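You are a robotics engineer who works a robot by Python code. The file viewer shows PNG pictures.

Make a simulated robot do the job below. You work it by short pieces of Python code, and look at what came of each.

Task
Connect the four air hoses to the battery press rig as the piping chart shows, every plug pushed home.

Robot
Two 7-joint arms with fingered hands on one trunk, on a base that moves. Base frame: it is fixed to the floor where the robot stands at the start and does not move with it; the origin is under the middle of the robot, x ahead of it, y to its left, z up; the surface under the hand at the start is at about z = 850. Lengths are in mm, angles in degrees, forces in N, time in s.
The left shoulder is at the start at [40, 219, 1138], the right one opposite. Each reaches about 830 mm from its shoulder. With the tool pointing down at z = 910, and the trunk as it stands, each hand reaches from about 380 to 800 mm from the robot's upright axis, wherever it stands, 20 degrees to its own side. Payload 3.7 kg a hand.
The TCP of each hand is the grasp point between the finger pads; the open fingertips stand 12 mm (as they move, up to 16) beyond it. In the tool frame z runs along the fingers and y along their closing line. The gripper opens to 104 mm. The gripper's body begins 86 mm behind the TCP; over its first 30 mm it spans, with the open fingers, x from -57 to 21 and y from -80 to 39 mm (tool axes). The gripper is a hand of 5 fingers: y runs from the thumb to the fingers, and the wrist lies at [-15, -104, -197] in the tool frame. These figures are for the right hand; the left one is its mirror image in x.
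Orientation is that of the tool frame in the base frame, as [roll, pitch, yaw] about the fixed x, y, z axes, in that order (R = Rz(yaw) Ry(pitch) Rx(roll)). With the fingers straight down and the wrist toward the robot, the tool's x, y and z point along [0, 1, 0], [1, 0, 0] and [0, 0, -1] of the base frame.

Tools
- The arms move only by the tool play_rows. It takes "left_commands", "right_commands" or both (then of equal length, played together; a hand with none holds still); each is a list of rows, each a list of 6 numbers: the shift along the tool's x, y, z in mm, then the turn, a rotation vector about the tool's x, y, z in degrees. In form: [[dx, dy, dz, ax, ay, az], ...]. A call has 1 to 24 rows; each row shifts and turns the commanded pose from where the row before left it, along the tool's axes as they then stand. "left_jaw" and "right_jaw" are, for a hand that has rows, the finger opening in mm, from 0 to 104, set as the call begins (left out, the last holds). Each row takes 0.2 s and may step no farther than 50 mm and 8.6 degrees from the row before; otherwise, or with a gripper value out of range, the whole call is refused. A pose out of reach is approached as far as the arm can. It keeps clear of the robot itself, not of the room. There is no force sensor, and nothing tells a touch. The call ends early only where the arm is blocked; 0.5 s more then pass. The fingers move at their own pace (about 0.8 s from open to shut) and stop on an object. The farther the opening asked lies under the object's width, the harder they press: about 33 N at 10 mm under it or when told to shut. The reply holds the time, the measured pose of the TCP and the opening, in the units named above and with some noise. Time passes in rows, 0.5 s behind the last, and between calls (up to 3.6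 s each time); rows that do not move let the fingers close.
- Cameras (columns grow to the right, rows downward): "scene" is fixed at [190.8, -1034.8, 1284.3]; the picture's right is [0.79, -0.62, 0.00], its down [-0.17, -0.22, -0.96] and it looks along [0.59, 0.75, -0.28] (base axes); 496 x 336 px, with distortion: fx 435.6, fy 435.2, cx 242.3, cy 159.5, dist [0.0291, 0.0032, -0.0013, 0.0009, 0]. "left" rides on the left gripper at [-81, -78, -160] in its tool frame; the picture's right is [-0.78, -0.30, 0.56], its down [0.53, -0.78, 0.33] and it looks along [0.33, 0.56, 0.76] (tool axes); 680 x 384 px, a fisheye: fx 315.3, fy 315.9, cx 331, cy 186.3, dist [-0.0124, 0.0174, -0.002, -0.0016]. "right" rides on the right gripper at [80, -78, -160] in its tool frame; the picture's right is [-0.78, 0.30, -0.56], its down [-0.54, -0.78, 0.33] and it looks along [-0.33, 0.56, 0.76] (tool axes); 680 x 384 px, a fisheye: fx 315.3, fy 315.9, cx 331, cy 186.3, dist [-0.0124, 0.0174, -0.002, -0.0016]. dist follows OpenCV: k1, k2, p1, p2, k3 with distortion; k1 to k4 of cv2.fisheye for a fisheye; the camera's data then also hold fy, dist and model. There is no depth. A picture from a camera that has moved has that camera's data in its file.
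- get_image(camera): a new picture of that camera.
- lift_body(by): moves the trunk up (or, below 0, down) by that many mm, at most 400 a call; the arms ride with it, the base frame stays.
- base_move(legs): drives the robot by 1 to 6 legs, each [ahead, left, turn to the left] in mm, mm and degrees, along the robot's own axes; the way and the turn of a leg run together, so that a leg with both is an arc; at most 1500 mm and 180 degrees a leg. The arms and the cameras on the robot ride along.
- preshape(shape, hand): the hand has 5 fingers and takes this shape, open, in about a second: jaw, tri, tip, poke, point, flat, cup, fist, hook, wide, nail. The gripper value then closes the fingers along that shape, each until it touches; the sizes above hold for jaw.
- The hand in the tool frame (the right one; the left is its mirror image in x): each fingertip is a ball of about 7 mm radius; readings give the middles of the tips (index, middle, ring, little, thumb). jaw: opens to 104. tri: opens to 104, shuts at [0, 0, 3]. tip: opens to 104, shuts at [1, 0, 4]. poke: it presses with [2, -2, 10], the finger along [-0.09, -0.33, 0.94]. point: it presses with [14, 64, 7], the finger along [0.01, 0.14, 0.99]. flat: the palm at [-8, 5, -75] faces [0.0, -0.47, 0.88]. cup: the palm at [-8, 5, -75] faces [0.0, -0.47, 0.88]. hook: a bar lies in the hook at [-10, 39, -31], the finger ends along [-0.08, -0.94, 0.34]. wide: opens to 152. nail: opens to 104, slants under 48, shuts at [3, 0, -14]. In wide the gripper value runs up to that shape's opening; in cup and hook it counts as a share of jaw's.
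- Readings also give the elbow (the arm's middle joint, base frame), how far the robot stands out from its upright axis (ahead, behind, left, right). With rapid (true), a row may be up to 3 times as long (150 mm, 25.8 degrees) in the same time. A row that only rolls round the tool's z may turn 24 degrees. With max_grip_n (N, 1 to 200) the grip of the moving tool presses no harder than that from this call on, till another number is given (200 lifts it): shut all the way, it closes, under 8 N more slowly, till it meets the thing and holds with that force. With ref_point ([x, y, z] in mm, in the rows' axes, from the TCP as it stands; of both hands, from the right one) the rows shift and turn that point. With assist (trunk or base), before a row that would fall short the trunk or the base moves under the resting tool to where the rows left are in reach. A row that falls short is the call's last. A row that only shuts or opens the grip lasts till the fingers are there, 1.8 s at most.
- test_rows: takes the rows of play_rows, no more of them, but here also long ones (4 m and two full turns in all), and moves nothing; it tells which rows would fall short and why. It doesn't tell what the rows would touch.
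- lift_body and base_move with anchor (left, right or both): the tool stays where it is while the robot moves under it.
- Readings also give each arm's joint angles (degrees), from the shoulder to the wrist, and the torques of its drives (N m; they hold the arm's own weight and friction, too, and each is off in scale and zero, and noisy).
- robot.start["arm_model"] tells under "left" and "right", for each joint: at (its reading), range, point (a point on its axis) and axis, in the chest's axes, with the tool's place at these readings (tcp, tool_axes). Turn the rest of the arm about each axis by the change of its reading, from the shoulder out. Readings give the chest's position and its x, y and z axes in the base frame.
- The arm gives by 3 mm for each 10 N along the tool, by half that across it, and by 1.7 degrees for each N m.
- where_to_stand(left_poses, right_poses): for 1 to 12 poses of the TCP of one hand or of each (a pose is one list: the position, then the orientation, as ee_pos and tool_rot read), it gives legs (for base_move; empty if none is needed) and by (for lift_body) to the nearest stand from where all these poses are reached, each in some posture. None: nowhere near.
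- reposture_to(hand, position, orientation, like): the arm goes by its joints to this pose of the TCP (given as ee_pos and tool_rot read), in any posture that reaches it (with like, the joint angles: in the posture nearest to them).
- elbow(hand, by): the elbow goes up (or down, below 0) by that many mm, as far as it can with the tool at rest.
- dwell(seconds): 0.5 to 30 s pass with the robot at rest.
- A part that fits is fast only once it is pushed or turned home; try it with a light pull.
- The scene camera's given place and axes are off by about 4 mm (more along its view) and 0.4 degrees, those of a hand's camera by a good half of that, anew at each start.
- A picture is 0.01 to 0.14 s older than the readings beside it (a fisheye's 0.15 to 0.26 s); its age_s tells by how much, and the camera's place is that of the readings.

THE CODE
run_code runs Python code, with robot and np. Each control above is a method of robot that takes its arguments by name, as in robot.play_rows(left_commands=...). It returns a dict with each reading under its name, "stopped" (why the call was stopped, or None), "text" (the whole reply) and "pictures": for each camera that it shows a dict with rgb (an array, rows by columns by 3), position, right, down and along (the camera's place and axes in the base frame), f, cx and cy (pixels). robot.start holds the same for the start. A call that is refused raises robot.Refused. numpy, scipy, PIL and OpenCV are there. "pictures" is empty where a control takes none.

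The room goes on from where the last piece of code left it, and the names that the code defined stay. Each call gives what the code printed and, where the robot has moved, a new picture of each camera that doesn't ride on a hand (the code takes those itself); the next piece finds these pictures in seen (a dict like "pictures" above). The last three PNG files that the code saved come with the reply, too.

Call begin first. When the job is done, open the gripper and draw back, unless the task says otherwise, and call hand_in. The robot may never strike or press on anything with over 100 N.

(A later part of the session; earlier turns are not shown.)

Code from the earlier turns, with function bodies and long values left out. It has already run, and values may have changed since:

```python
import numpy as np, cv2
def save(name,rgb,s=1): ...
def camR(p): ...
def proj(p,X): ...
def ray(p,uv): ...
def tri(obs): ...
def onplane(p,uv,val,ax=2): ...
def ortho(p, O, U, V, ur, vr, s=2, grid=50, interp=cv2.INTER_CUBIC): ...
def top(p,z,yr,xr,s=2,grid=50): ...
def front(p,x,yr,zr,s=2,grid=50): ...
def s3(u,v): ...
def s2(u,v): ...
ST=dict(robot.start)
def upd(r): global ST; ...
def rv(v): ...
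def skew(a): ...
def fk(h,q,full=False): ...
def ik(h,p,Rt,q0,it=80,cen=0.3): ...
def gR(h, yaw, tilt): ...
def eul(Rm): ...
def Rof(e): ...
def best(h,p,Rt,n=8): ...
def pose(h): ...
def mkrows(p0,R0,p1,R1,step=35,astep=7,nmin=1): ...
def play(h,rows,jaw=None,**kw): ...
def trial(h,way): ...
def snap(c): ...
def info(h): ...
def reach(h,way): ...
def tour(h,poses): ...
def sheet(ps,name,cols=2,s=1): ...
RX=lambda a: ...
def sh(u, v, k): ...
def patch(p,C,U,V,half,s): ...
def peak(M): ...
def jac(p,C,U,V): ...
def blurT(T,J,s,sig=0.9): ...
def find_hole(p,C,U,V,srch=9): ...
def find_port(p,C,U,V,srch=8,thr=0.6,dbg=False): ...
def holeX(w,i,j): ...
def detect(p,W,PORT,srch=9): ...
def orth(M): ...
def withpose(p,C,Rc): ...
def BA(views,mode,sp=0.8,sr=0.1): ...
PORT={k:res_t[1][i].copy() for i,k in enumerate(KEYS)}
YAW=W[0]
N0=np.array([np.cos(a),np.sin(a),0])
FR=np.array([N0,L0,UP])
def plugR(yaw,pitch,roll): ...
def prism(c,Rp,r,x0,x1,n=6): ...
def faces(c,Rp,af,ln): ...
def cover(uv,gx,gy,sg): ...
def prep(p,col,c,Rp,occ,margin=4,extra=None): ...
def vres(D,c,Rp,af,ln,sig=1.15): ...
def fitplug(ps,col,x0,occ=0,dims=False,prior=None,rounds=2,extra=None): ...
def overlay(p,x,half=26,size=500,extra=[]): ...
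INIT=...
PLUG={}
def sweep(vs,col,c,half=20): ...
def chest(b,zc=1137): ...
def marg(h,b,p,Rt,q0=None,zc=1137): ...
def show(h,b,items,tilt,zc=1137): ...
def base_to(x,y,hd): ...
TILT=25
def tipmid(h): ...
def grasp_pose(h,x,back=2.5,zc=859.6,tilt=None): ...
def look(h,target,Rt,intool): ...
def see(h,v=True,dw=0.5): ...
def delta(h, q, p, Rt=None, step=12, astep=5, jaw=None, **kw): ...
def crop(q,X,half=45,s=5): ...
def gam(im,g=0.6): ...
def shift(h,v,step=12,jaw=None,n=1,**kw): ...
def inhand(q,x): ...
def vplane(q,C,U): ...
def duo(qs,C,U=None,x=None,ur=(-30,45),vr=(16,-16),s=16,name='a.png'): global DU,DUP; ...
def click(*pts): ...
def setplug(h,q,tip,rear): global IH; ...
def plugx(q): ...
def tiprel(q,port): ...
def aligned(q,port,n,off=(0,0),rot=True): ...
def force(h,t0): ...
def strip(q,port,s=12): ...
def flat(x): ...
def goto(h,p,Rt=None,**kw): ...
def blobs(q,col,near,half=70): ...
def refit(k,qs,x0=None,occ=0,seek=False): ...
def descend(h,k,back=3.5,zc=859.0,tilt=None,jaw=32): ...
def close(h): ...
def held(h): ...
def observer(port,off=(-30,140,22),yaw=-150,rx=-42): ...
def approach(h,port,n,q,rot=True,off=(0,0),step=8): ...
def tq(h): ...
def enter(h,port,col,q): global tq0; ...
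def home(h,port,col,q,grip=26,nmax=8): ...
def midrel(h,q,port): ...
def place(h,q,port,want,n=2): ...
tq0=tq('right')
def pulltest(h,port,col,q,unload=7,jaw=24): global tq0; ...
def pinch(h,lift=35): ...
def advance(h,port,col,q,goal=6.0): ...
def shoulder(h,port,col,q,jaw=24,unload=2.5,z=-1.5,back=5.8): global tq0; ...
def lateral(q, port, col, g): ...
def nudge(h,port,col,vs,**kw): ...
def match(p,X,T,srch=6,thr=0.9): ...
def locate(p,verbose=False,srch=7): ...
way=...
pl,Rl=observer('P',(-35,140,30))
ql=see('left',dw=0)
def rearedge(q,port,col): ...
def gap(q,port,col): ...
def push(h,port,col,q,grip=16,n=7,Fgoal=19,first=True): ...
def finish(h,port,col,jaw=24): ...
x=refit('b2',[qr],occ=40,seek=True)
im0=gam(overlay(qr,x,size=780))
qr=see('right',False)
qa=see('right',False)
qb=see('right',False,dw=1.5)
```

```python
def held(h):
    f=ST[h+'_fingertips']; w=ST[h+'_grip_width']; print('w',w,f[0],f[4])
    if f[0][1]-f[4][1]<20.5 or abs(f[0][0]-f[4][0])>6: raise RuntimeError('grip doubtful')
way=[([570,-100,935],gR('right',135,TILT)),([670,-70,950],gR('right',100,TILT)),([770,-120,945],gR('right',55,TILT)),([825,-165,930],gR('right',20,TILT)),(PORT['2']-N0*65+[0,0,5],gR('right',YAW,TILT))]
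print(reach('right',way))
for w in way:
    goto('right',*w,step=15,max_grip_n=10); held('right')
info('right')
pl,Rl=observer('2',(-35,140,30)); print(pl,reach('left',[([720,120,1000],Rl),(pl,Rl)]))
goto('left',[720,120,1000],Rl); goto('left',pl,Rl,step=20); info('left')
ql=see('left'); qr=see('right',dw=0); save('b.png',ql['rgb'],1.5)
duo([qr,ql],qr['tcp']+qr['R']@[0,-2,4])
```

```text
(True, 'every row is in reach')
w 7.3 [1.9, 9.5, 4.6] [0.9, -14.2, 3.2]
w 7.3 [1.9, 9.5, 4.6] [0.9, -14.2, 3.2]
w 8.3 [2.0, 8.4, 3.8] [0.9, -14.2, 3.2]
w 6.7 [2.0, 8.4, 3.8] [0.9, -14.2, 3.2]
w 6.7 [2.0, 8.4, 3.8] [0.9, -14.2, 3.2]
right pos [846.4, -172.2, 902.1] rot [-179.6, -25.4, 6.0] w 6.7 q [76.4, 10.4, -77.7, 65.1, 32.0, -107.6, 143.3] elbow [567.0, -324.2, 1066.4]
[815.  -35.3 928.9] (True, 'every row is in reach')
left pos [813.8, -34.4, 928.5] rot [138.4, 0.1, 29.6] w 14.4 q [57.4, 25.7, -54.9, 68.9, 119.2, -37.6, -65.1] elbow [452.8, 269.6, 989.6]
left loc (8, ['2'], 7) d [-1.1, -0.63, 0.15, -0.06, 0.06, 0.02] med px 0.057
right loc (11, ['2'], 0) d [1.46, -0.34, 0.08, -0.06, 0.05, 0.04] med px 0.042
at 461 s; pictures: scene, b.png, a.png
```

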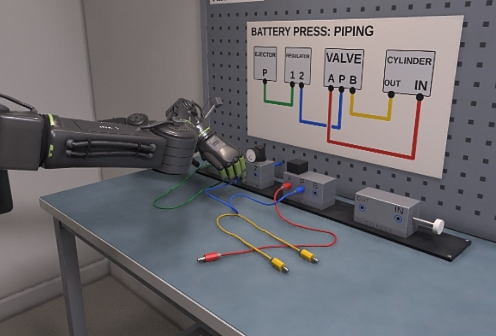

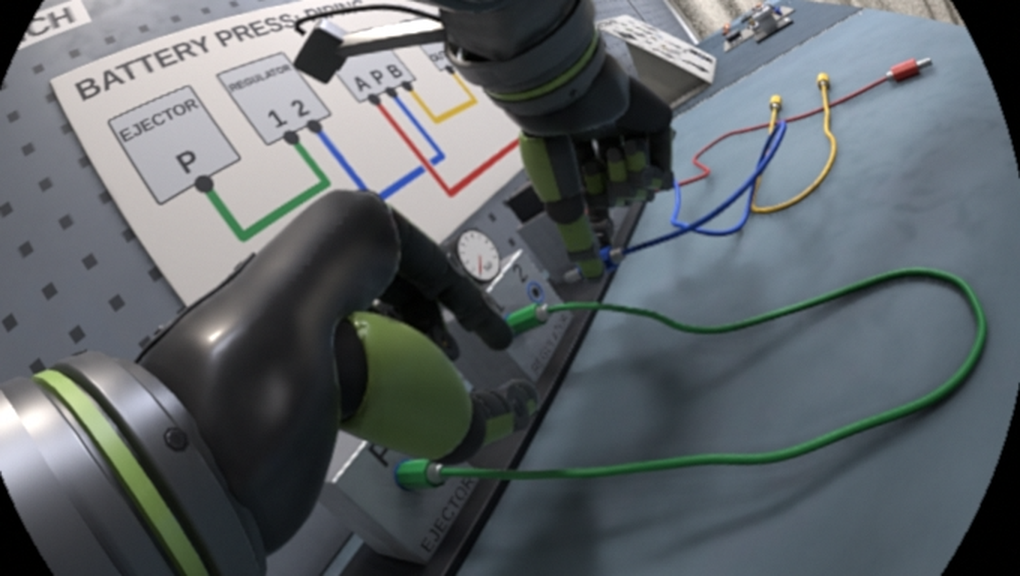

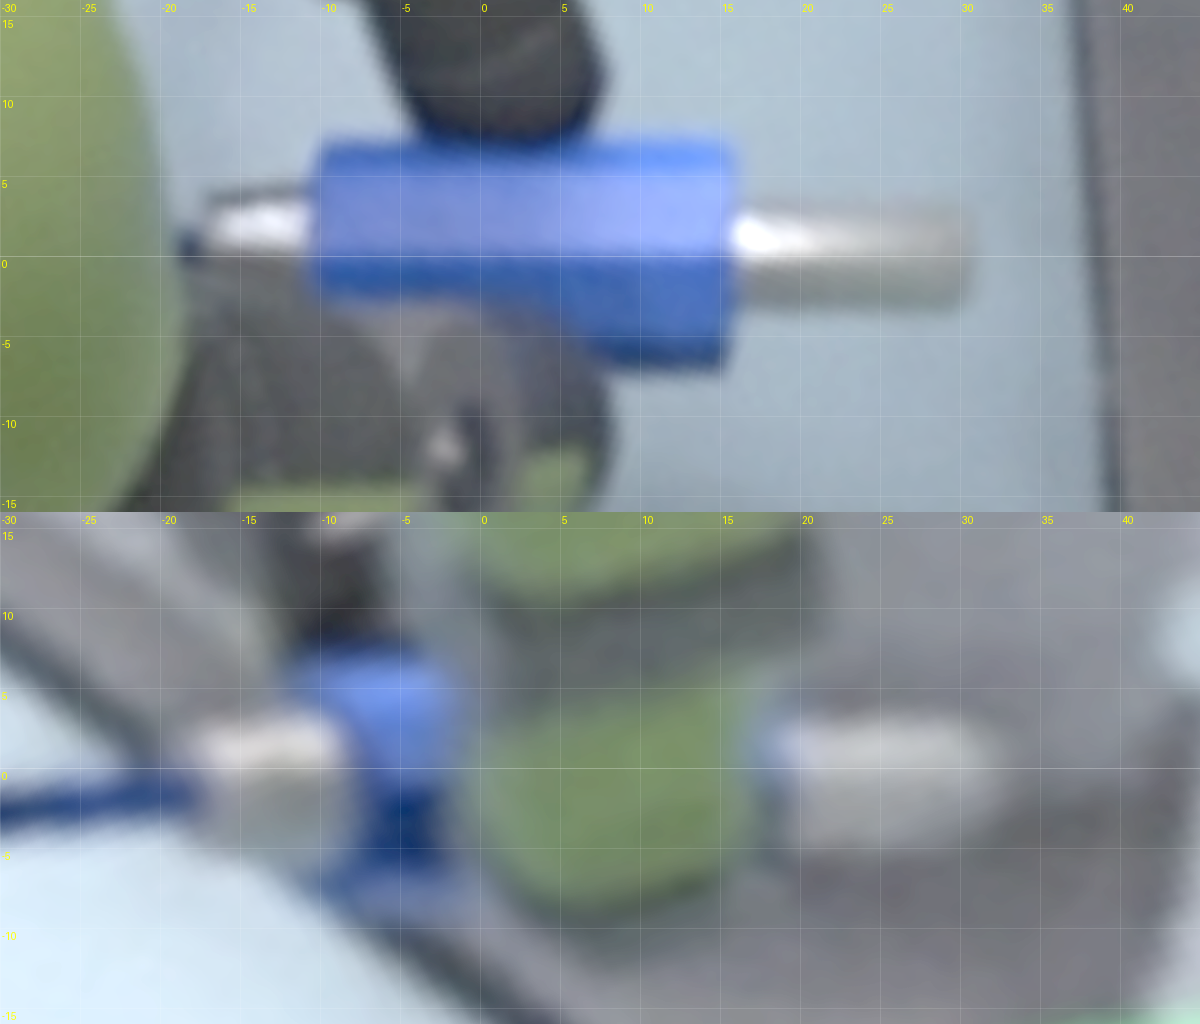

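```python
tip,e1=click((975,256),(970,778)); rear,e2=click((315,254),(330,783)); print(e1,e2)
setplug('right',qr,tip,rear)
qr=approach('right','2',-12,qr); qr=approach('right','2',-7,qr); info('right')
ql=see('left',dw=0)
duo([qr,ql],PORT['2']-N0*30,x=plugx(qr))
```

```text
[[0.0, -0.0], [-0.0, 0.0]] [[-0.9, 0.3], [0.4, -0.5]]
len 40.9 yaw-rel -0.5 pitch -0.1 in hand [27.74, -1.77, 17.96] [0.903, 0.004, 0.429]
tip [-12.36, -0.1, -0.48]
tip [-7.67, -0.37, 0.43]
right pos [871.6, -172.5, 903.0] rot [-179.7, -25.2, 6.6] w 7.1 q [77.5, 7.5, -77.6, 56.5, 31.2, -102.8, 139.4] elbow [570.4, -302.7, 1071.7]
left loc (8, ['2'], 7) d [-1.2, -0.66, 0.1, -0.07, 0.05, 0.01] med px 0.066
at 464 s; pictures: scene, a.png
```

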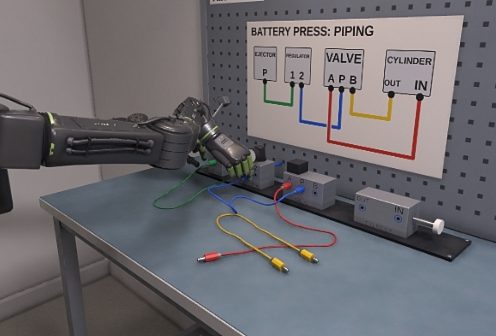

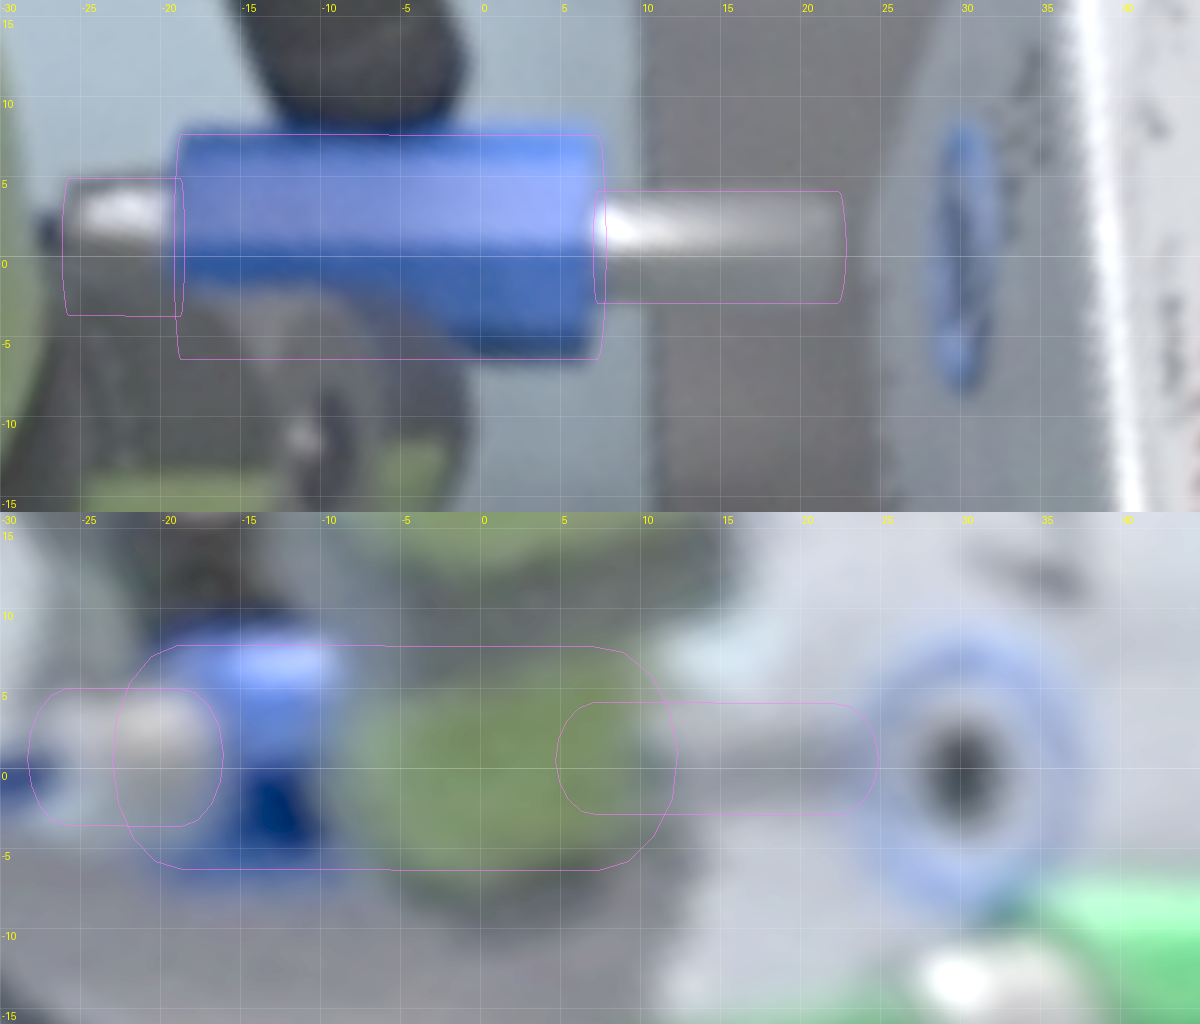

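```python
def advance(h,port,col,q,goal=6.0):
    sg=1 if h=='right' else -1
    ims=[]; g=gap(q,port,col)
    for i in range(4):
        if g<=goal: break
        t=tiprel(q,port); d=min(4.5,g-goal+2)
        shift(h,FR.T@np.array([d,np.clip(-0.6*(t[1]-0.6*sg),-.9,.9),np.clip(-0.4*t[2],-.5,.5)]),step=2.5,max_grip_n=17); q=see(h,False,dw=0); F=force(h,tq0); g=gap(q,port,col); t=tiprel(q,port)
        f=ST[h+'_fingertips']
        print('tip',t,'F',F,'gap',g,'w',ST[h+'_grip_width'],f[0],f[4]); ims.append(strip(q,port))
        if F[0]>14 or abs(f[0][0]-f[4][0])>5 or t[0]-(15-g)>6: print('halt'); break
    if ims: sheet(ims,'b.png',2)
    return q
qr=enter('right','2','blue',qr)
if gap(qr,'2','blue')<11.5: qr=advance('right','2','blue',qr)
```

```text
tip [-1.52, 0.1, 0.33]
   front 12.75 rear 13.25
tip [3.34, 0.35, 0.43] F [0.8, -0.4, -0.6] gap 12.75 w 6.4 [1.0, 9.9, 5.3] [0.0, -14.2, 3.0]
   front 10.0 rear 10.5
tip [7.24, 0.13, -0.16] F [4.7, 0.7, -0.2] gap 10.0 w 6.6 [1.0, 9.9, 5.3] [0.0, -12.6, 2.6]
not entering
   front 10.0 rear 10.5
   front 10.0 rear 10.5
   front 6.25 rear 6.75
tip [11.03, -0.13, 0.22] F [7.1, 0.9, -0.6] gap 6.25 w 6.6 [0.8, 9.6, 4.0] [0.0, -12.6, 2.6]
   front 5.75 rear 6.25
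tip [12.14, 0.27, 0.13] F [10.5, 1.2, -0.7] gap 5.75 w 6.0 [0.9, 9.6, 5.4] [-1.2, -13.0, 3.2]
at 470 s; pictures: scene, a.png, b.png
```

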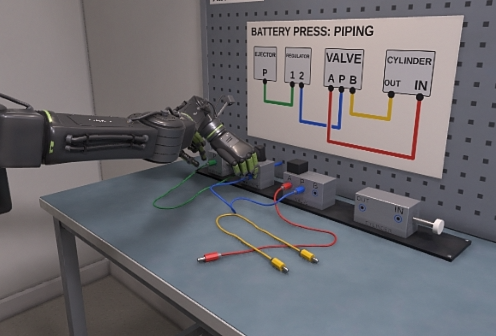

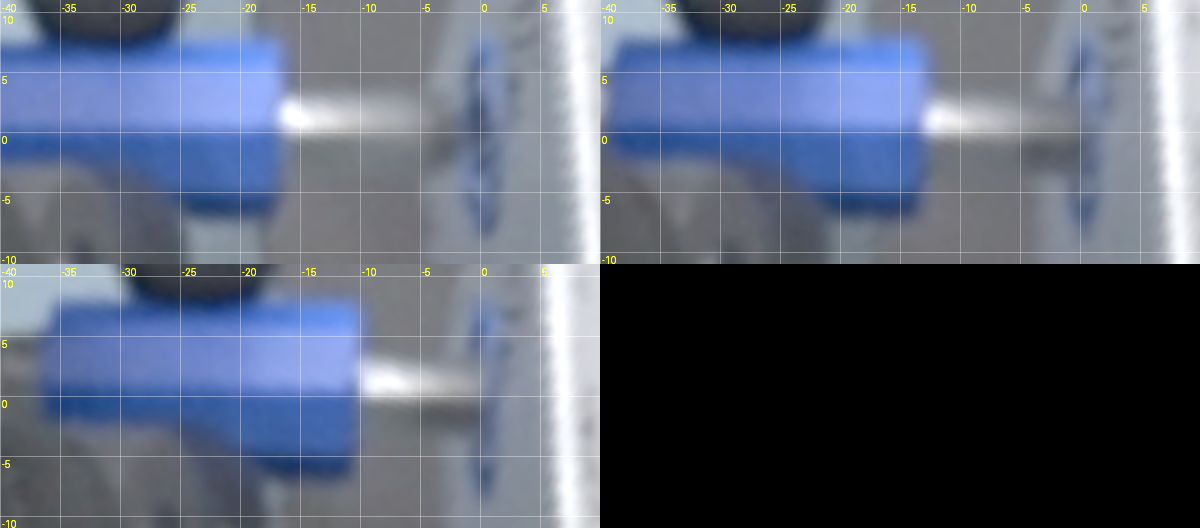

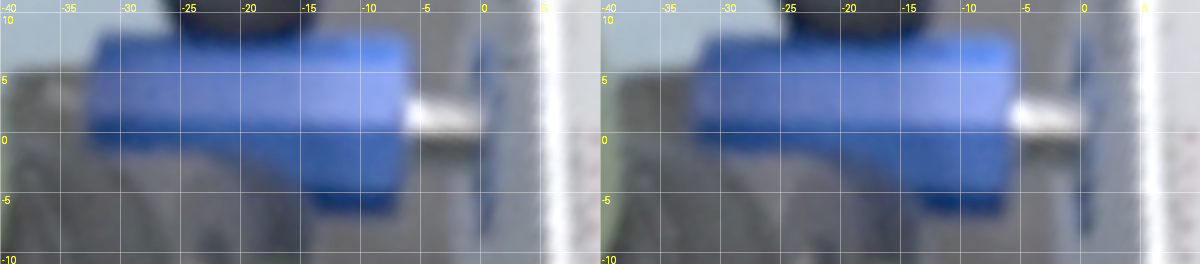

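```python
qr=shoulder('right','2','blue',qr,unload=3,z=-1.4,back=5.6)
if gap(qr,'2','blue')<8: qr=push('right','2','blue',qr,n=8)
```

```text
front 5.25 rear 5.75
free gap 5.25
mid [-36.5   0.1  -1.2]
   front 4.75 rear 5.5
w 5.8 [0.8, 8.6, 4.2] [0.3, -10.6, 1.4] [-36.8   0.   -1.3] gap 4.75
   front 4.75 rear 5.5
   front 4.75 rear 5.5
   front 2.25 rear 3.0
cmd [ 5.   1.3 -0.2] mid [-37.4  -1.3  -2.6] F [3.3, 1.9, 0.5] gap 3.0 lat [0.9 1.4] w 3.4 [5.0, 5.6, 3.9] [-1.4, -9.1, 2.9]
   front 1.0 rear 1.75
cmd [ 8.   2.2 -0.4] mid [-32.9   1.4  -1.4] F [10.5, 1.4, -0.8] gap 1.75 lat [ 0.1 -0.6] w 1.5 [1.3, 7.5, 4.5] [-4.1, -9.3, 2.0]
   front 1.0 rear 1.75
cmd [10.6  3.2 -0.3] mid [-31.7   1.2  -1.7] F [14.4, 2.5, -0.7] gap 1.75 lat [ 0.  -0.5] w 1.4 [1.3, 7.5, 4.5] [-4.2, -8.6, 1.9]
   front -1.0 rear 0.5
cmd [11.9  3.7 -0.2] mid [-30.2   1.5  -1.8] F [17.1, 3.0, -0.8] gap 0.5 lat [ 0.  -0.6] w 1.2 [1.3, 7.5, 4.5] [-5.6, -7.9, 2.0]
   front -1.25 rear 0.0
cmd [13.2  3.7 -0.2] mid [-29.7   1.8  -1.2] F [19.1, 3.6, -1.0] gap 0.0 lat [ 0.  -0.6] w 1.2 [1.3, 7.5, 4.5] [-5.6, -7.9, 2.0]
at 480 s; pictures: scene, b.png, a.png
```

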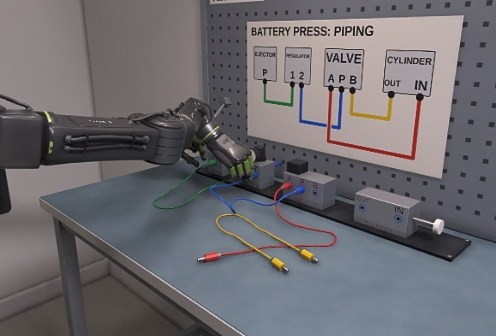

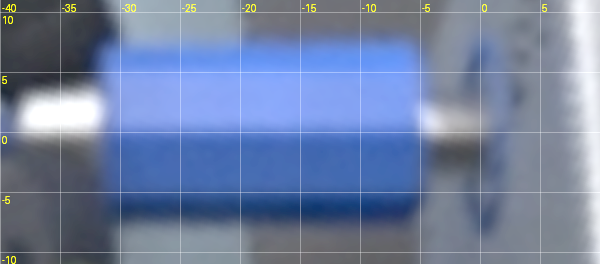

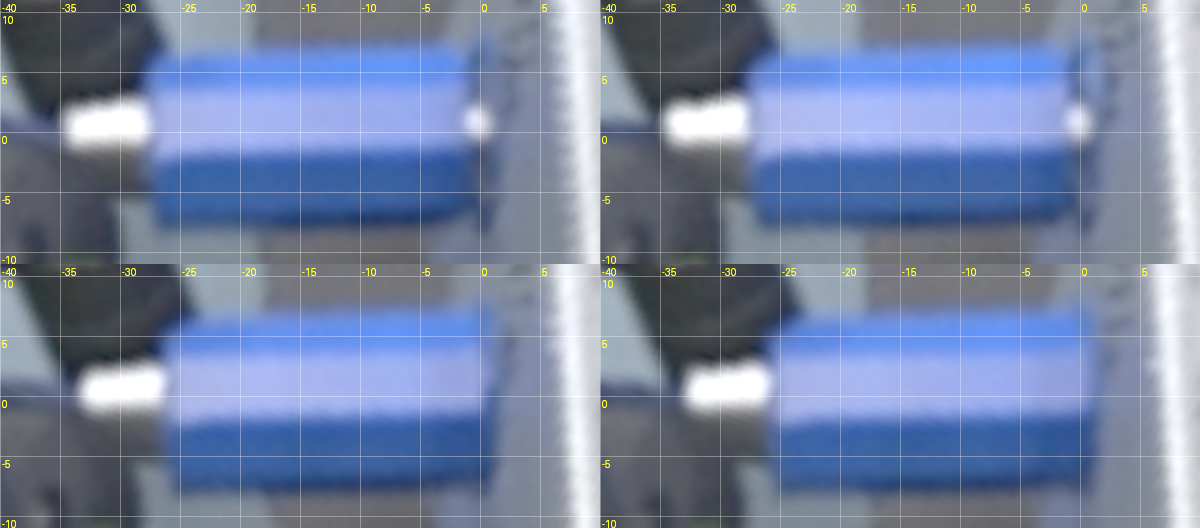

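```python
qr=finish('right','2','blue')
goto('left',[720,120,1000],Rl); goto('left',[620,200,1080],gR('left',-110,0))
goto('right',[800,-200,1020],gR('right',45,20))
goto('right',[700,-450,1100],gR('right',20,15)); info('right')
q1=see('right'); save('b.png',q1['rgb'],2)
goto('right',[640,-620,1100],gR('right',-20,25)); info('right')
q2=see('right'); save('c.png',q2['rgb'],2)
```

```text
front -1.25 rear 0.0
press 0.0 [19.0, 2.6, -1.1] [-29.2   1.5  -1.5]
mid [-15.   -0.2  -0.9]
   front -0.75 rear 0.0
   front -0.75 rear 0.0
pull: gap 0.0 -> 0.0 F [-6.1, -0.1, 0.5] [-16.    0.   -0.9] 8.5
   front -1.0 rear 0.0
final gap 0.0
right pos [701.8, -448.8, 1100.0] rot [179.9, -15.2, 20.2] w 22.7 q [109.6, 66.3, -84.7, 110.8, 63.8, -113.1, 112.7] elbow [422.7, -583.4, 1186.6]
right loc (23, ['B', 'OUT', 'IN'], 1) d [0.39, -0.32, 0.25, -0.04, -0.03, 0.0] med px 0.02
right pos [638.5, -618.5, 1100.4] rot [179.9, -24.9, -19.9] w 22.7 q [156.1, 79.2, -137.5, 108.0, 60.4, -115.3, 134.2] elbow [330.8, -619.0, 1200.0]
right loc (2, ['IN'], 0) d [0.63, -0.25, 0.09, -0.01, -0.02, 0.03] med px 0.02
at 505 s; pictures: scene, a.png, b.png, c.png
```

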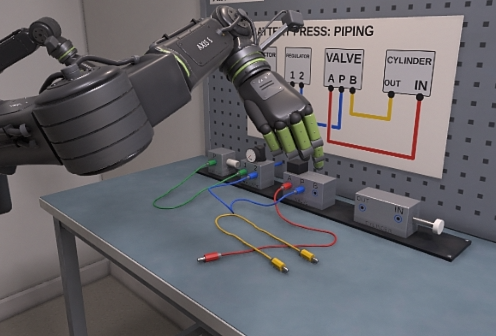

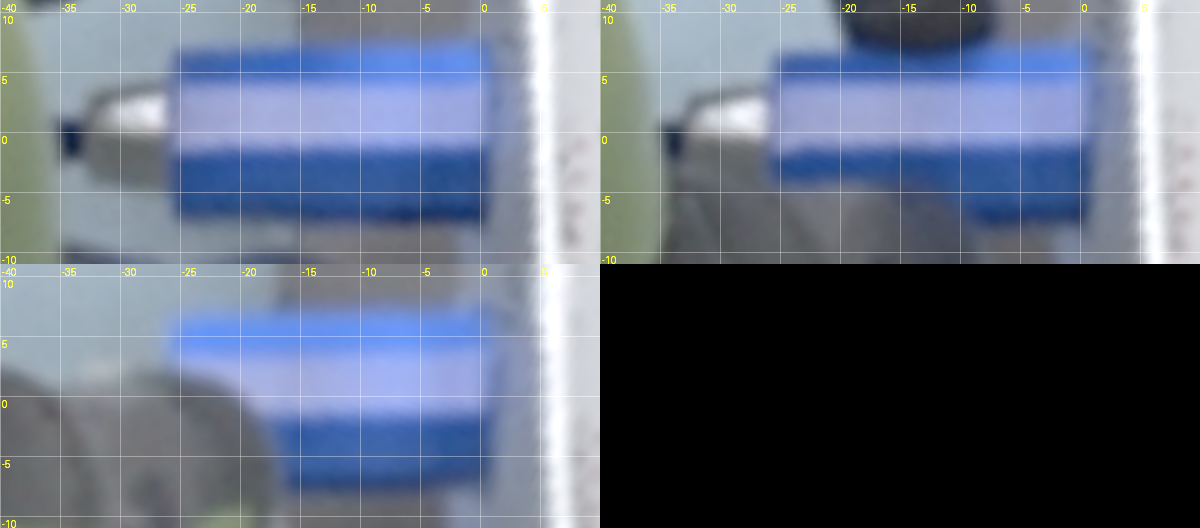

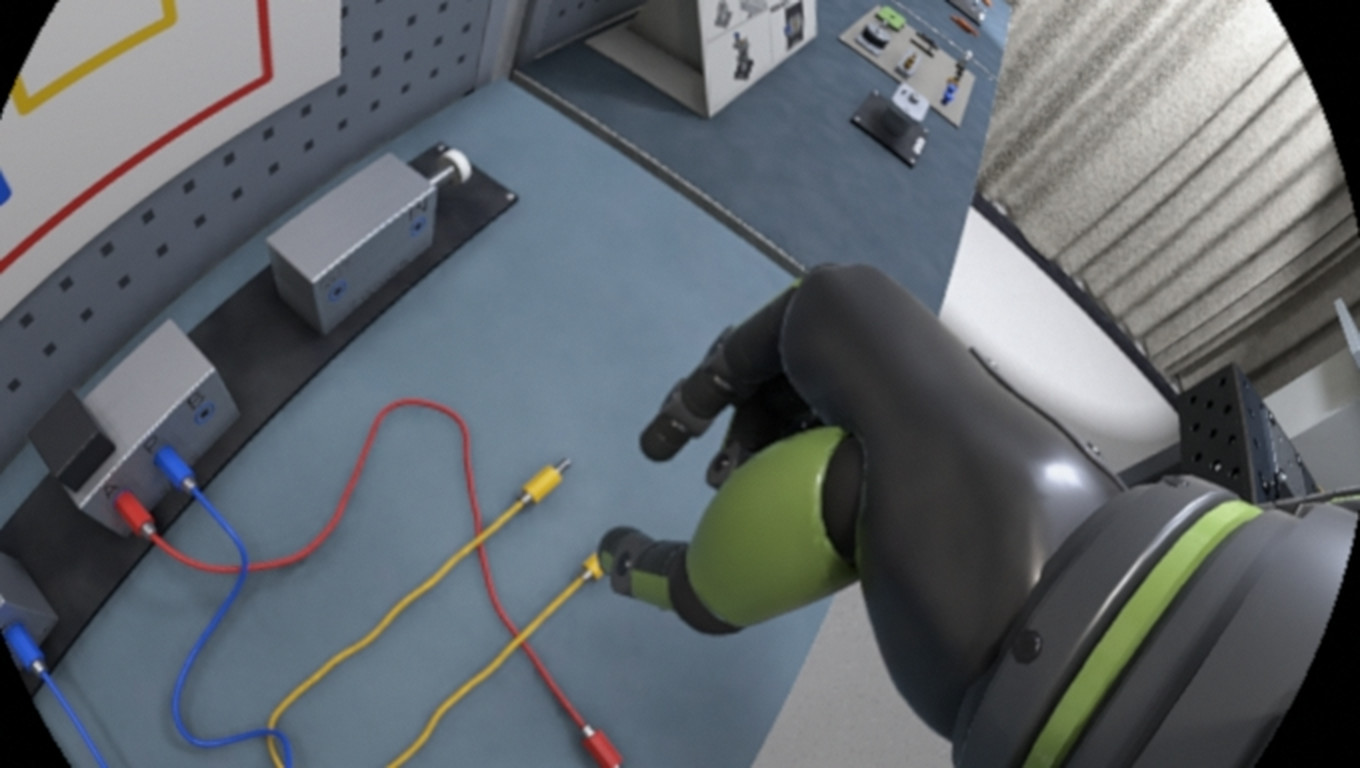

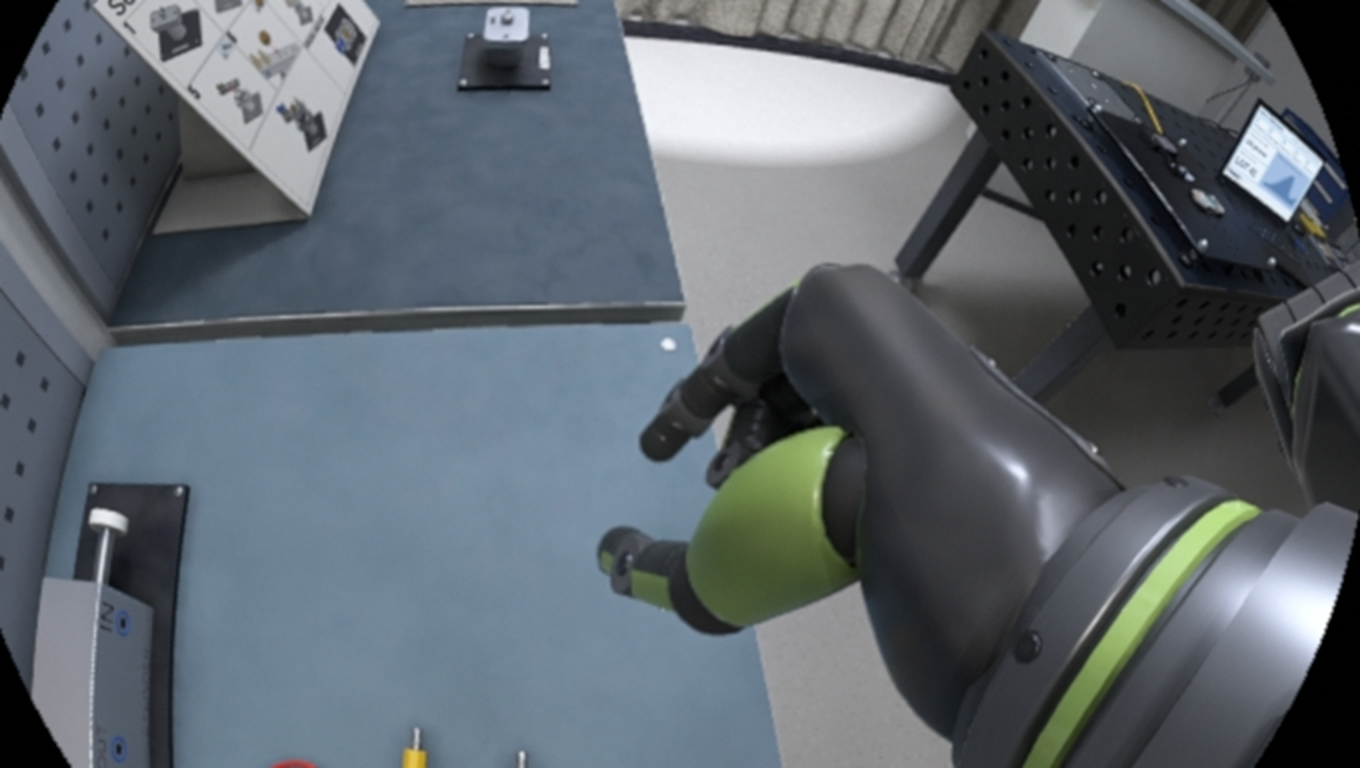

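```python
X,e=tri([(q1,s2(1232,364)),(q2,s2(990,32))]); print('far corner',X,e)
for z in (X[2],800,900): print(z,'near',onplane(q2,s2(1180,290),z),'far',onplane(q2,s2(990,32),z))
print('foot',onplane(q2,s2(905,285),0),onplane(q2,s2(1218,408),0))
print('table corner',onplane(q2,s2(690,323),852),'next',onplane(q2,s2(685,302),875),'stand',onplane(q2,s2(308,217),875),onplane(q2,s2(550,87),875))
for k,near in (('y1',[688,-505]),('y2',[760,-510]),('r2',[602,-401])):
    for q in (q1,):
        print(k,blobs(q,INIT[k][0],np.array(near,float),45))
def gRr(h,yaw,tilt,roll):
    d=plugR(yaw,0,0)[:,0]
    return rv(d*np.radians(roll)*(-1 if h=='right' else 1))@gR(h,yaw,tilt)
print(gRr('left',0,25,12)@[0,1,0],gRr('right',0,25,12)@[0,1,0])
for b in ((270,-600,6),(280,-700,6),(290,-780,0),(280,-650,-10)):
    s=''
    for nm,pp,Rt in (('y1',PLUG['y1'][:3],gR('left',-93,25)),('y2',PLUG['y2'][:3],gR('left',-93,25)),('r2',PLUG['r2'][:3],gR('left',165,25)),('B',PORT['B']-N0*17,gRr('left',YAW,25,12)),('B0',PORT['B']-N0*65,gRr('left',YAW,25,12)),('OUT',PORT['OUT']-N0*12,gR('left',YAW,25)),('IN',PORT['IN']-N0*12,gR('left',YAW,25))):
        m,q=marg('left',b,pp,Rt); s+=' | %s %d %s'%(nm,m,None if q is None else np.round(q).astype(int).tolist())
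    print(b,s)
```

```text
far corner [ -151.2 -1693.9   897.1] [[1.3, -0.1], [-1.2, 0.8]]
897.105881516755 near [-204.7 -995.7  897.1] far [ -166.9 -1711.3   897.1]
800 near [ -425.7 -1109.4   800. ] far [ -378.3 -2005.7   800. ]
900 near [-198.2 -992.3  900. ] far [ -160.6 -1702.5   900. ]
foot [ -406.1 -1761.3     0. ] [-2037.1 -1365.5     0. ]
table corner [ 552.2 -876.7  852. ] next [ 561.3 -881.1  875. ] stand [ 915.4 -957.6  875. ] [  700.8 -1195.8   875. ]
y1 [(array([ 686.6, -496.3]), np.float64(163.25490306503238))]
y2 [(array([ 751.8, -516.1]), np.float64(87.64468444032124))]
r2 [(array([ 601.4, -401.5]), np.float64(169.83698216931822))]
[0.  1.  0.2] [ 0.  -1.   0.2]
(270, -600, 6)  | y1 19 [67, 48, -87, 125, 38, -55, 87] | y2 33 [71, 42, -87, 110, 47, -50, 79] | r2 27 [72, 45, -83, 93, 121, -88, -58] | B 11 [80, 4, -90, 49, 32, -103, 139] | B0 6 [86, 10, -102, 68, 46, -108, 153] | OUT -99 None | IN -99 None
(280, -700, 6)  | y1 18 [68, 67, -87, 125, 50, -42, 71] | y2 32 [71, 58, -87, 111, 59, -40, 63] | r2 21 [75, 56, -88, 89, 123, -94, -71] | B 14 [79, 19, -87, 61, 29, -101, 136] | B0 8 [82, 26, -95, 78, 37, -106, 146] | OUT 15 [80, 4, -84, 49, 37, -99, 141] | IN 7 [81, -16, -83, 23, 36, -94, 138]
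(290, -780, 0)  | y1 19 [65, 88, -87, 125, 67, -29, 51] | y2 31 [69, 78, -87, 112, 74, -32, 45] | r2 16 [74, 72, -89, 88, 124, -98, -82] | B 16 [76, 40, -84, 73, 28, -99, 134] | B0 10 [77, 47, -88, 88, 31, -104, 141] | OUT 14 [80, 28, -85, 69, 40, -100, 143] | IN 12 [81, 15, -87, 60, 41, -103, 146]
(280, -650, -10)  | y1 5 [60, 82, -86, 139, 32, -45, 93] | y2 18 [65, 75, -85, 126, 43, -43, 84] | r2 32 [67, 77, -83, 107, 124, -83, -64] | B 6 [84, 39, -98, 81, 42, -109, 152] | B0 2 [88, 43, -104, 94, 47, -112, 161] | OUT 8 [84, 25, -92, 69, 49, -107, 157] | IN 8 [83, 9, -91, 53, 48, -107, 155]
at 505 s; pictures: none, as the robot has not moved
```

```python
goto('right',[660,-450,1120],gR('right',45,15)); goto('right',[620,-330,1110],gR('right',110,0)); info('right'); info('left')
base_to(235,-420,6)
ql=see('left'); save('b.png',ql['rgb'],1.5)
base_to(270,-715,6)
info('right'); info('left')
ql=see('left'); save('c.png',ql['rgb'],2)
```

```text
right pos [621.3, -329.7, 1107.2] rot [179.5, -0.3, 110.1] w 22.7 q [141.3, 74.0, -111.5, 123.8, 95.3, -75.1, 36.7] elbow [357.4, -603.6, 1217.1]
left pos [619.4, 199.4, 1078.7] rot [179.8, 0.0, 70.0] w 14.4 q [87.9, 66.8, -59.5, 114.4, 87.1, -81.7, 22.0] elbow [323.8, 417.7, 1145.1]
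base [233.7, -417.7, 6.0] None [503.0, 359.0, 577.0, 590.0]
left loc (34, ['B'], 5) d [-1.3, 1.1, 0.51, -0.0, 0.01, 0.03] med px 0.053
base [264.7, -712.9, 5.7] None [503.0, 359.0, 577.0, 590.0]
right pos [694.4, -944.5, 1106.6] rot [179.5, -0.3, 110.1] w 22.7 q [141.4, 74.0, -111.5, 123.8, 95.3, -75.1, 36.7] elbow [430.0, -1219.3, 1217.0]
left pos [693.1, -413.3, 1080.0] rot [179.8, -0.1, 70.0] w 14.4 q [87.9, 66.8, -59.5, 114.5, 87.1, -81.7, 22.0] elbow [399.2, -194.0, 1143.1]
left loc (15, ['OUT', 'IN'], 7) d [-0.58, 0.69, 1.04, -0.0, 0.06, 0.08] med px 0.039
at 517 s; pictures: scene, b.png, c.png
```

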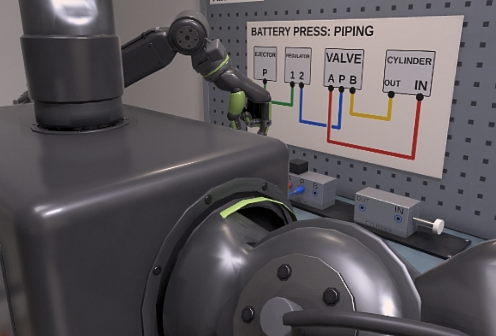

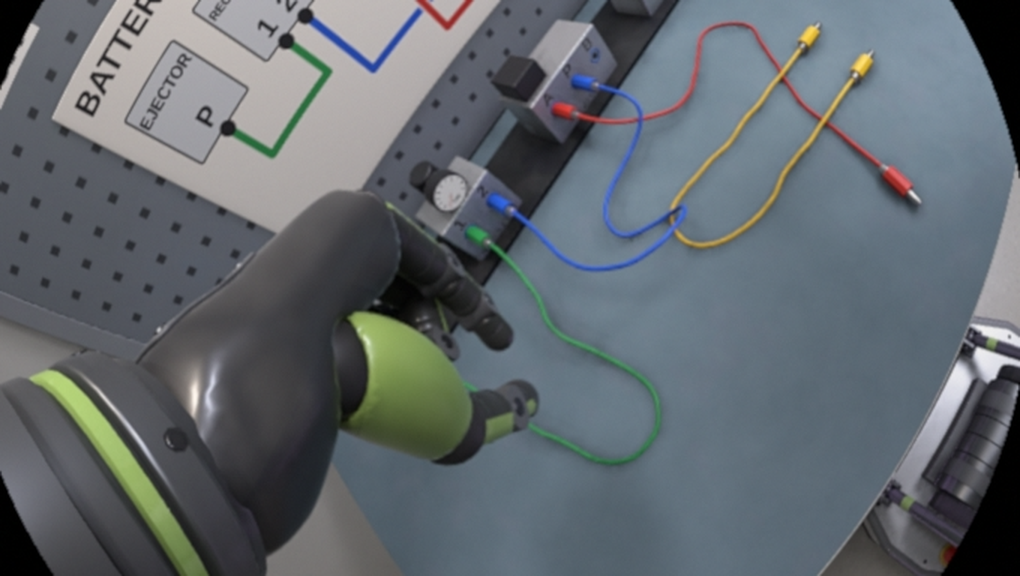

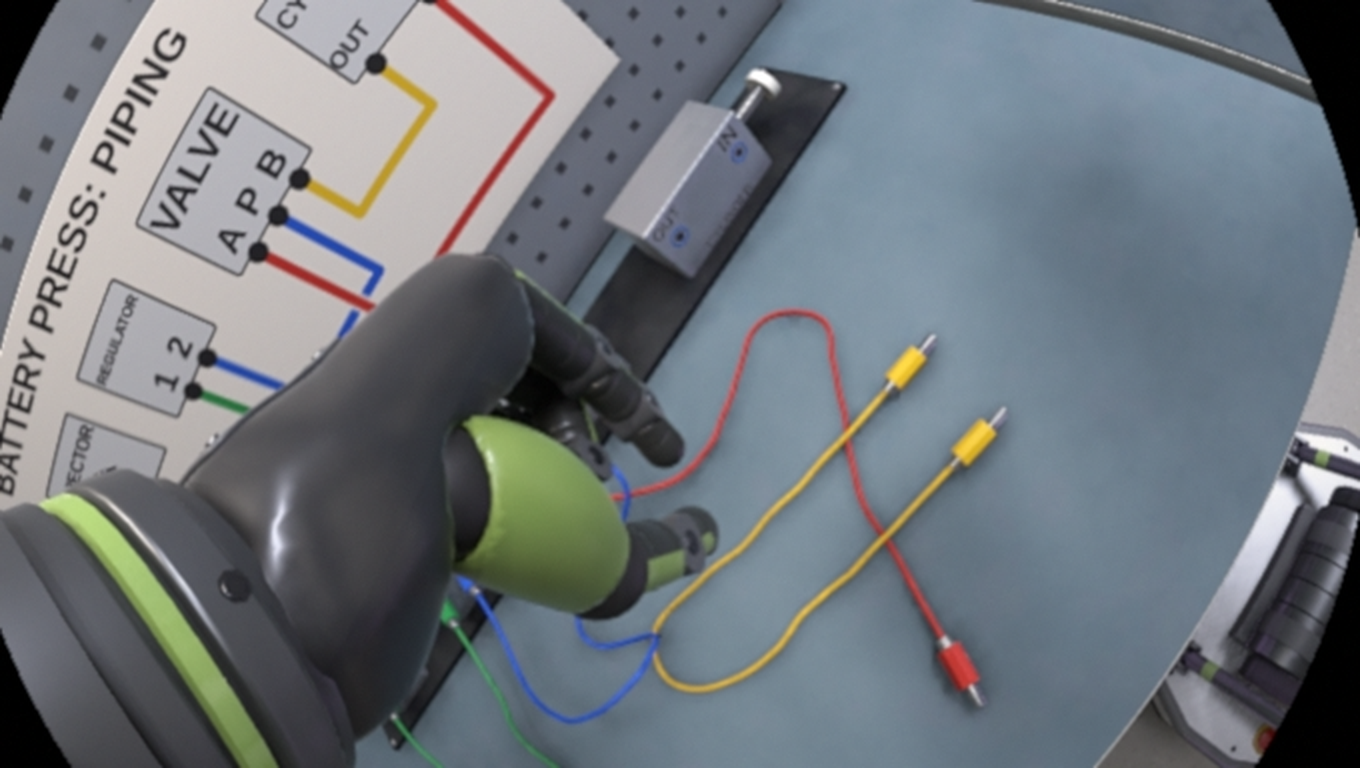

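```python
def midrel(h,q,port): return FR@(q['tcp']+q['R']@np.array([0.4 if h=='right' else -0.4,-1.0,3.4])-PORT[port])
goto('left',[740,-450,960],gR('left',-95,15),jaw=32); info('left'); print(ST['left_shape'],ST['left_fingertips'])
ql=see('left')
x=refit('y1',[ql],seek=True,x0=[687,-505,858,-92,0,0]); x=refit('y2',[ql],seek=True,x0=[752,-516,858,-92,0,0])
ql=descend('left','y2',back=2.5,zc=859.1)
```

```text
left pos [740.9, -448.5, 959.7] rot [-179.9, 15.1, 85.3] w 29.6 q [70.8, 63.4, -64.8, 111.9, 73.2, -62.5, 42.5] elbow [409.1, -200.6, 1096.0]
tip [[0.1, 23.1, 3.7], [8.5, -4.3, -47.2], [25.1, -6.8, -56.0], [36.3, -7.6, -60.4], [-0.3, -24.0, 3.1]]
left loc (29, ['OUT', 'IN'], 6) d [-0.49, -0.03, 0.42, -0.03, -0.01, 0.04] med px 0.023
blob [ 684.9 -504.1  858.3  -94.2    0.     0. ]
y1 [ 684.9 -503.4  858.2  -94.    -5.6  -34. ] 0.78
blob [ 751.9 -515.3  858.3  -92.4    0.     0. ]
y2 [ 752.2 -514.3  858.2  -91.3   -4.3   -4.3] 0.6
left loc (9, ['B', 'OUT', 'IN'], 1) d [-1.41, -0.08, 0.94, -0.02, 0.02, 0.06] med px 0.061
[-0.4 -0.7  7.2]
[-0.5 -0.3  2.3]
[-0.1  0.4  1. ]
left pos [753.9, -509.0, 862.3] rot [179.7, 25.0, 88.3] w 31.1 q [59.0, 56.5, -69.9, 108.8, 59.9, -46.9, 55.4] elbow [423.8, -224.7, 1043.3]
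at 525 s; pictures: scene, a.png
```

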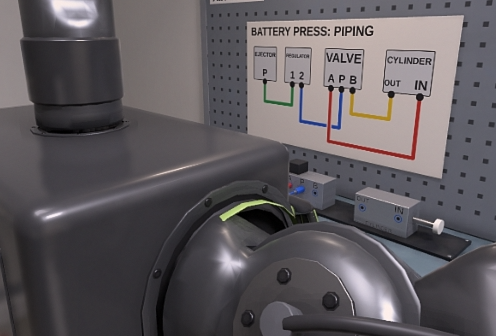

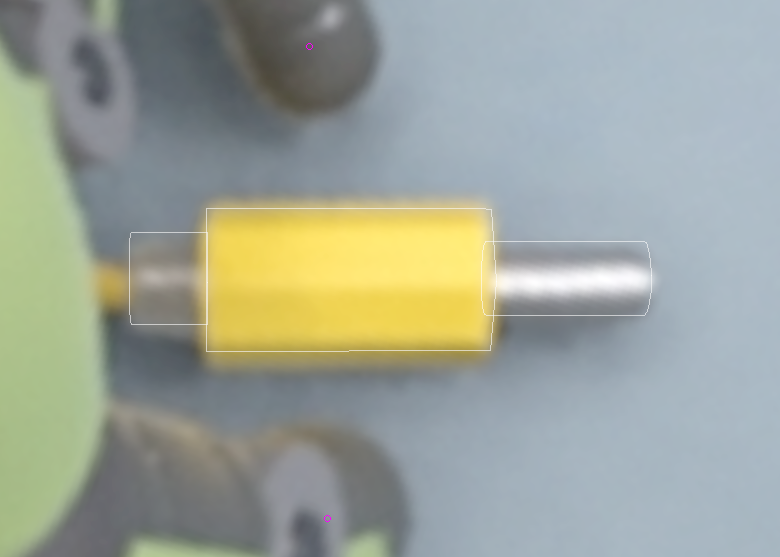

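```python
shift('left',[0,0,-0.9])
pinch('left')
RB=gRr('left',YAW,TILT,14)
way=[([780,-540,935],gR('left',-70,TILT)),([820,-470,945],gRr('left',-30,TILT,6)),([850,-395,935],gRr('left',0,TILT,12)),(PORT['B']-N0*65+[0,0,5],RB)]
print(reach('left',way+[(PORT['B']-N0*10+[0,0,4],RB)]))
for w in way:
    goto('left',*w,step=15); held('left')
info('left')
def observerR(port,off=(-35,-140,30),yaw=163,rx=-42):
    return PORT[port]-N0*45+FR.T@np.array(off,float),gR('right',yaw,0)@RX(rx)
pr,Rr=observerR('B'); print(pr,reach('right',[([760,-720,1000],Rr),(pr,Rr)]))
ql=see('left'); save('b.png',ql['rgb'],1.5)
```

```text
w 7.3 [-0.8, 9.9, 4.1] [-2.4, -14.8, 3.3]
w 8.1 [-0.8, 9.9, 4.1] [-0.8, -13.4, 2.7]
(True, 'every row is in reach')
w 9.5 [-0.8, 9.9, 4.1] [-2.2, -14.9, 3.0]
w 9.5 [-0.8, 9.9, 4.1] [-2.2, -14.9, 3.0]
w 9.6 [-0.8, 9.9, 4.1] [-2.2, -14.9, 3.0]
w 9.6 [-0.8, 9.9, 4.1] [-2.2, -14.9, 3.0]
left pos [867.7, -371.0, 903.8] rot [164.6, 24.4, -179.9] w 9.6 q [69.7, 25.1, -73.1, 74.6, 15.4, -110.3, 131.1] elbow [548.9, -347.3, 1040.7]
[ 869.2 -512.2  929.1] (True, 'every row is in reach')
left loc (17, ['B'], 0) d [-0.5, 0.06, 0.11, 0.06, 0.04, 0.02] med px 0.018
at 536 s; pictures: scene, b.png
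```

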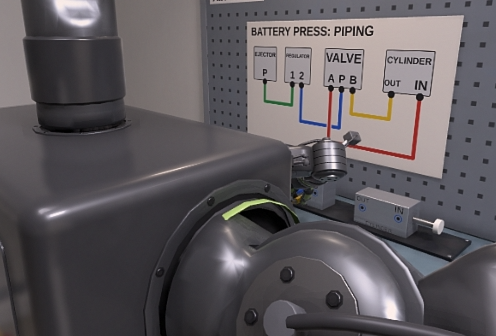

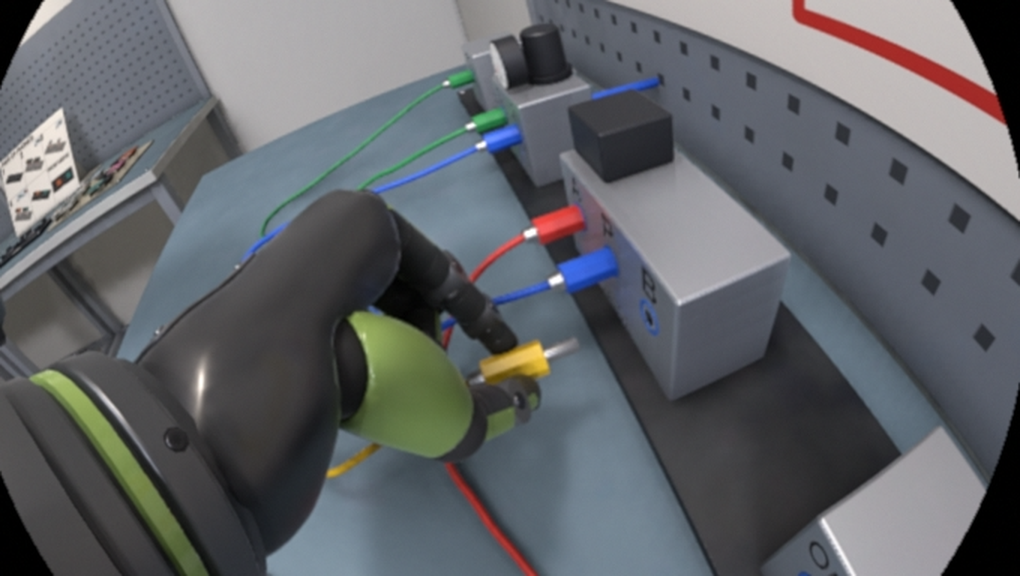

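```python
pr,Rr=observerR('B',(-40,-215,22),yaw=168); print(pr,reach('right',[([780,-760,1000],Rr),(pr,Rr)]))
goto('right',[780,-760,1000],Rr); goto('right',pr,Rr,step=15); info('right')
qr=see('right'); ql=see('left',dw=0); save('b.png',qr['rgb'],1.5)
duo([ql,qr],ql['tcp']+ql['R']@[0,-2,4])
```

```text
[ 872.7 -587.2  921.1] (True, 'every row is in reach')
right pos [873.2, -585.2, 921.0] rot [138.1, 0.1, 167.9] w 22.7 q [65.1, 19.0, -69.5, 61.1, 136.5, -34.9, -76.8] elbow [617.6, -983.4, 1018.1]
right loc (9, ['B'], 7) d [-1.19, 0.26, -0.57, 0.01, -0.04, -0.06] med px 0.038
left loc (17, ['B'], 0) d [-1.12, 0.08, 0.18, 0.01, -0.04, 0.1] med px 0.015
at 543 s; pictures: scene, b.png, a.png
```

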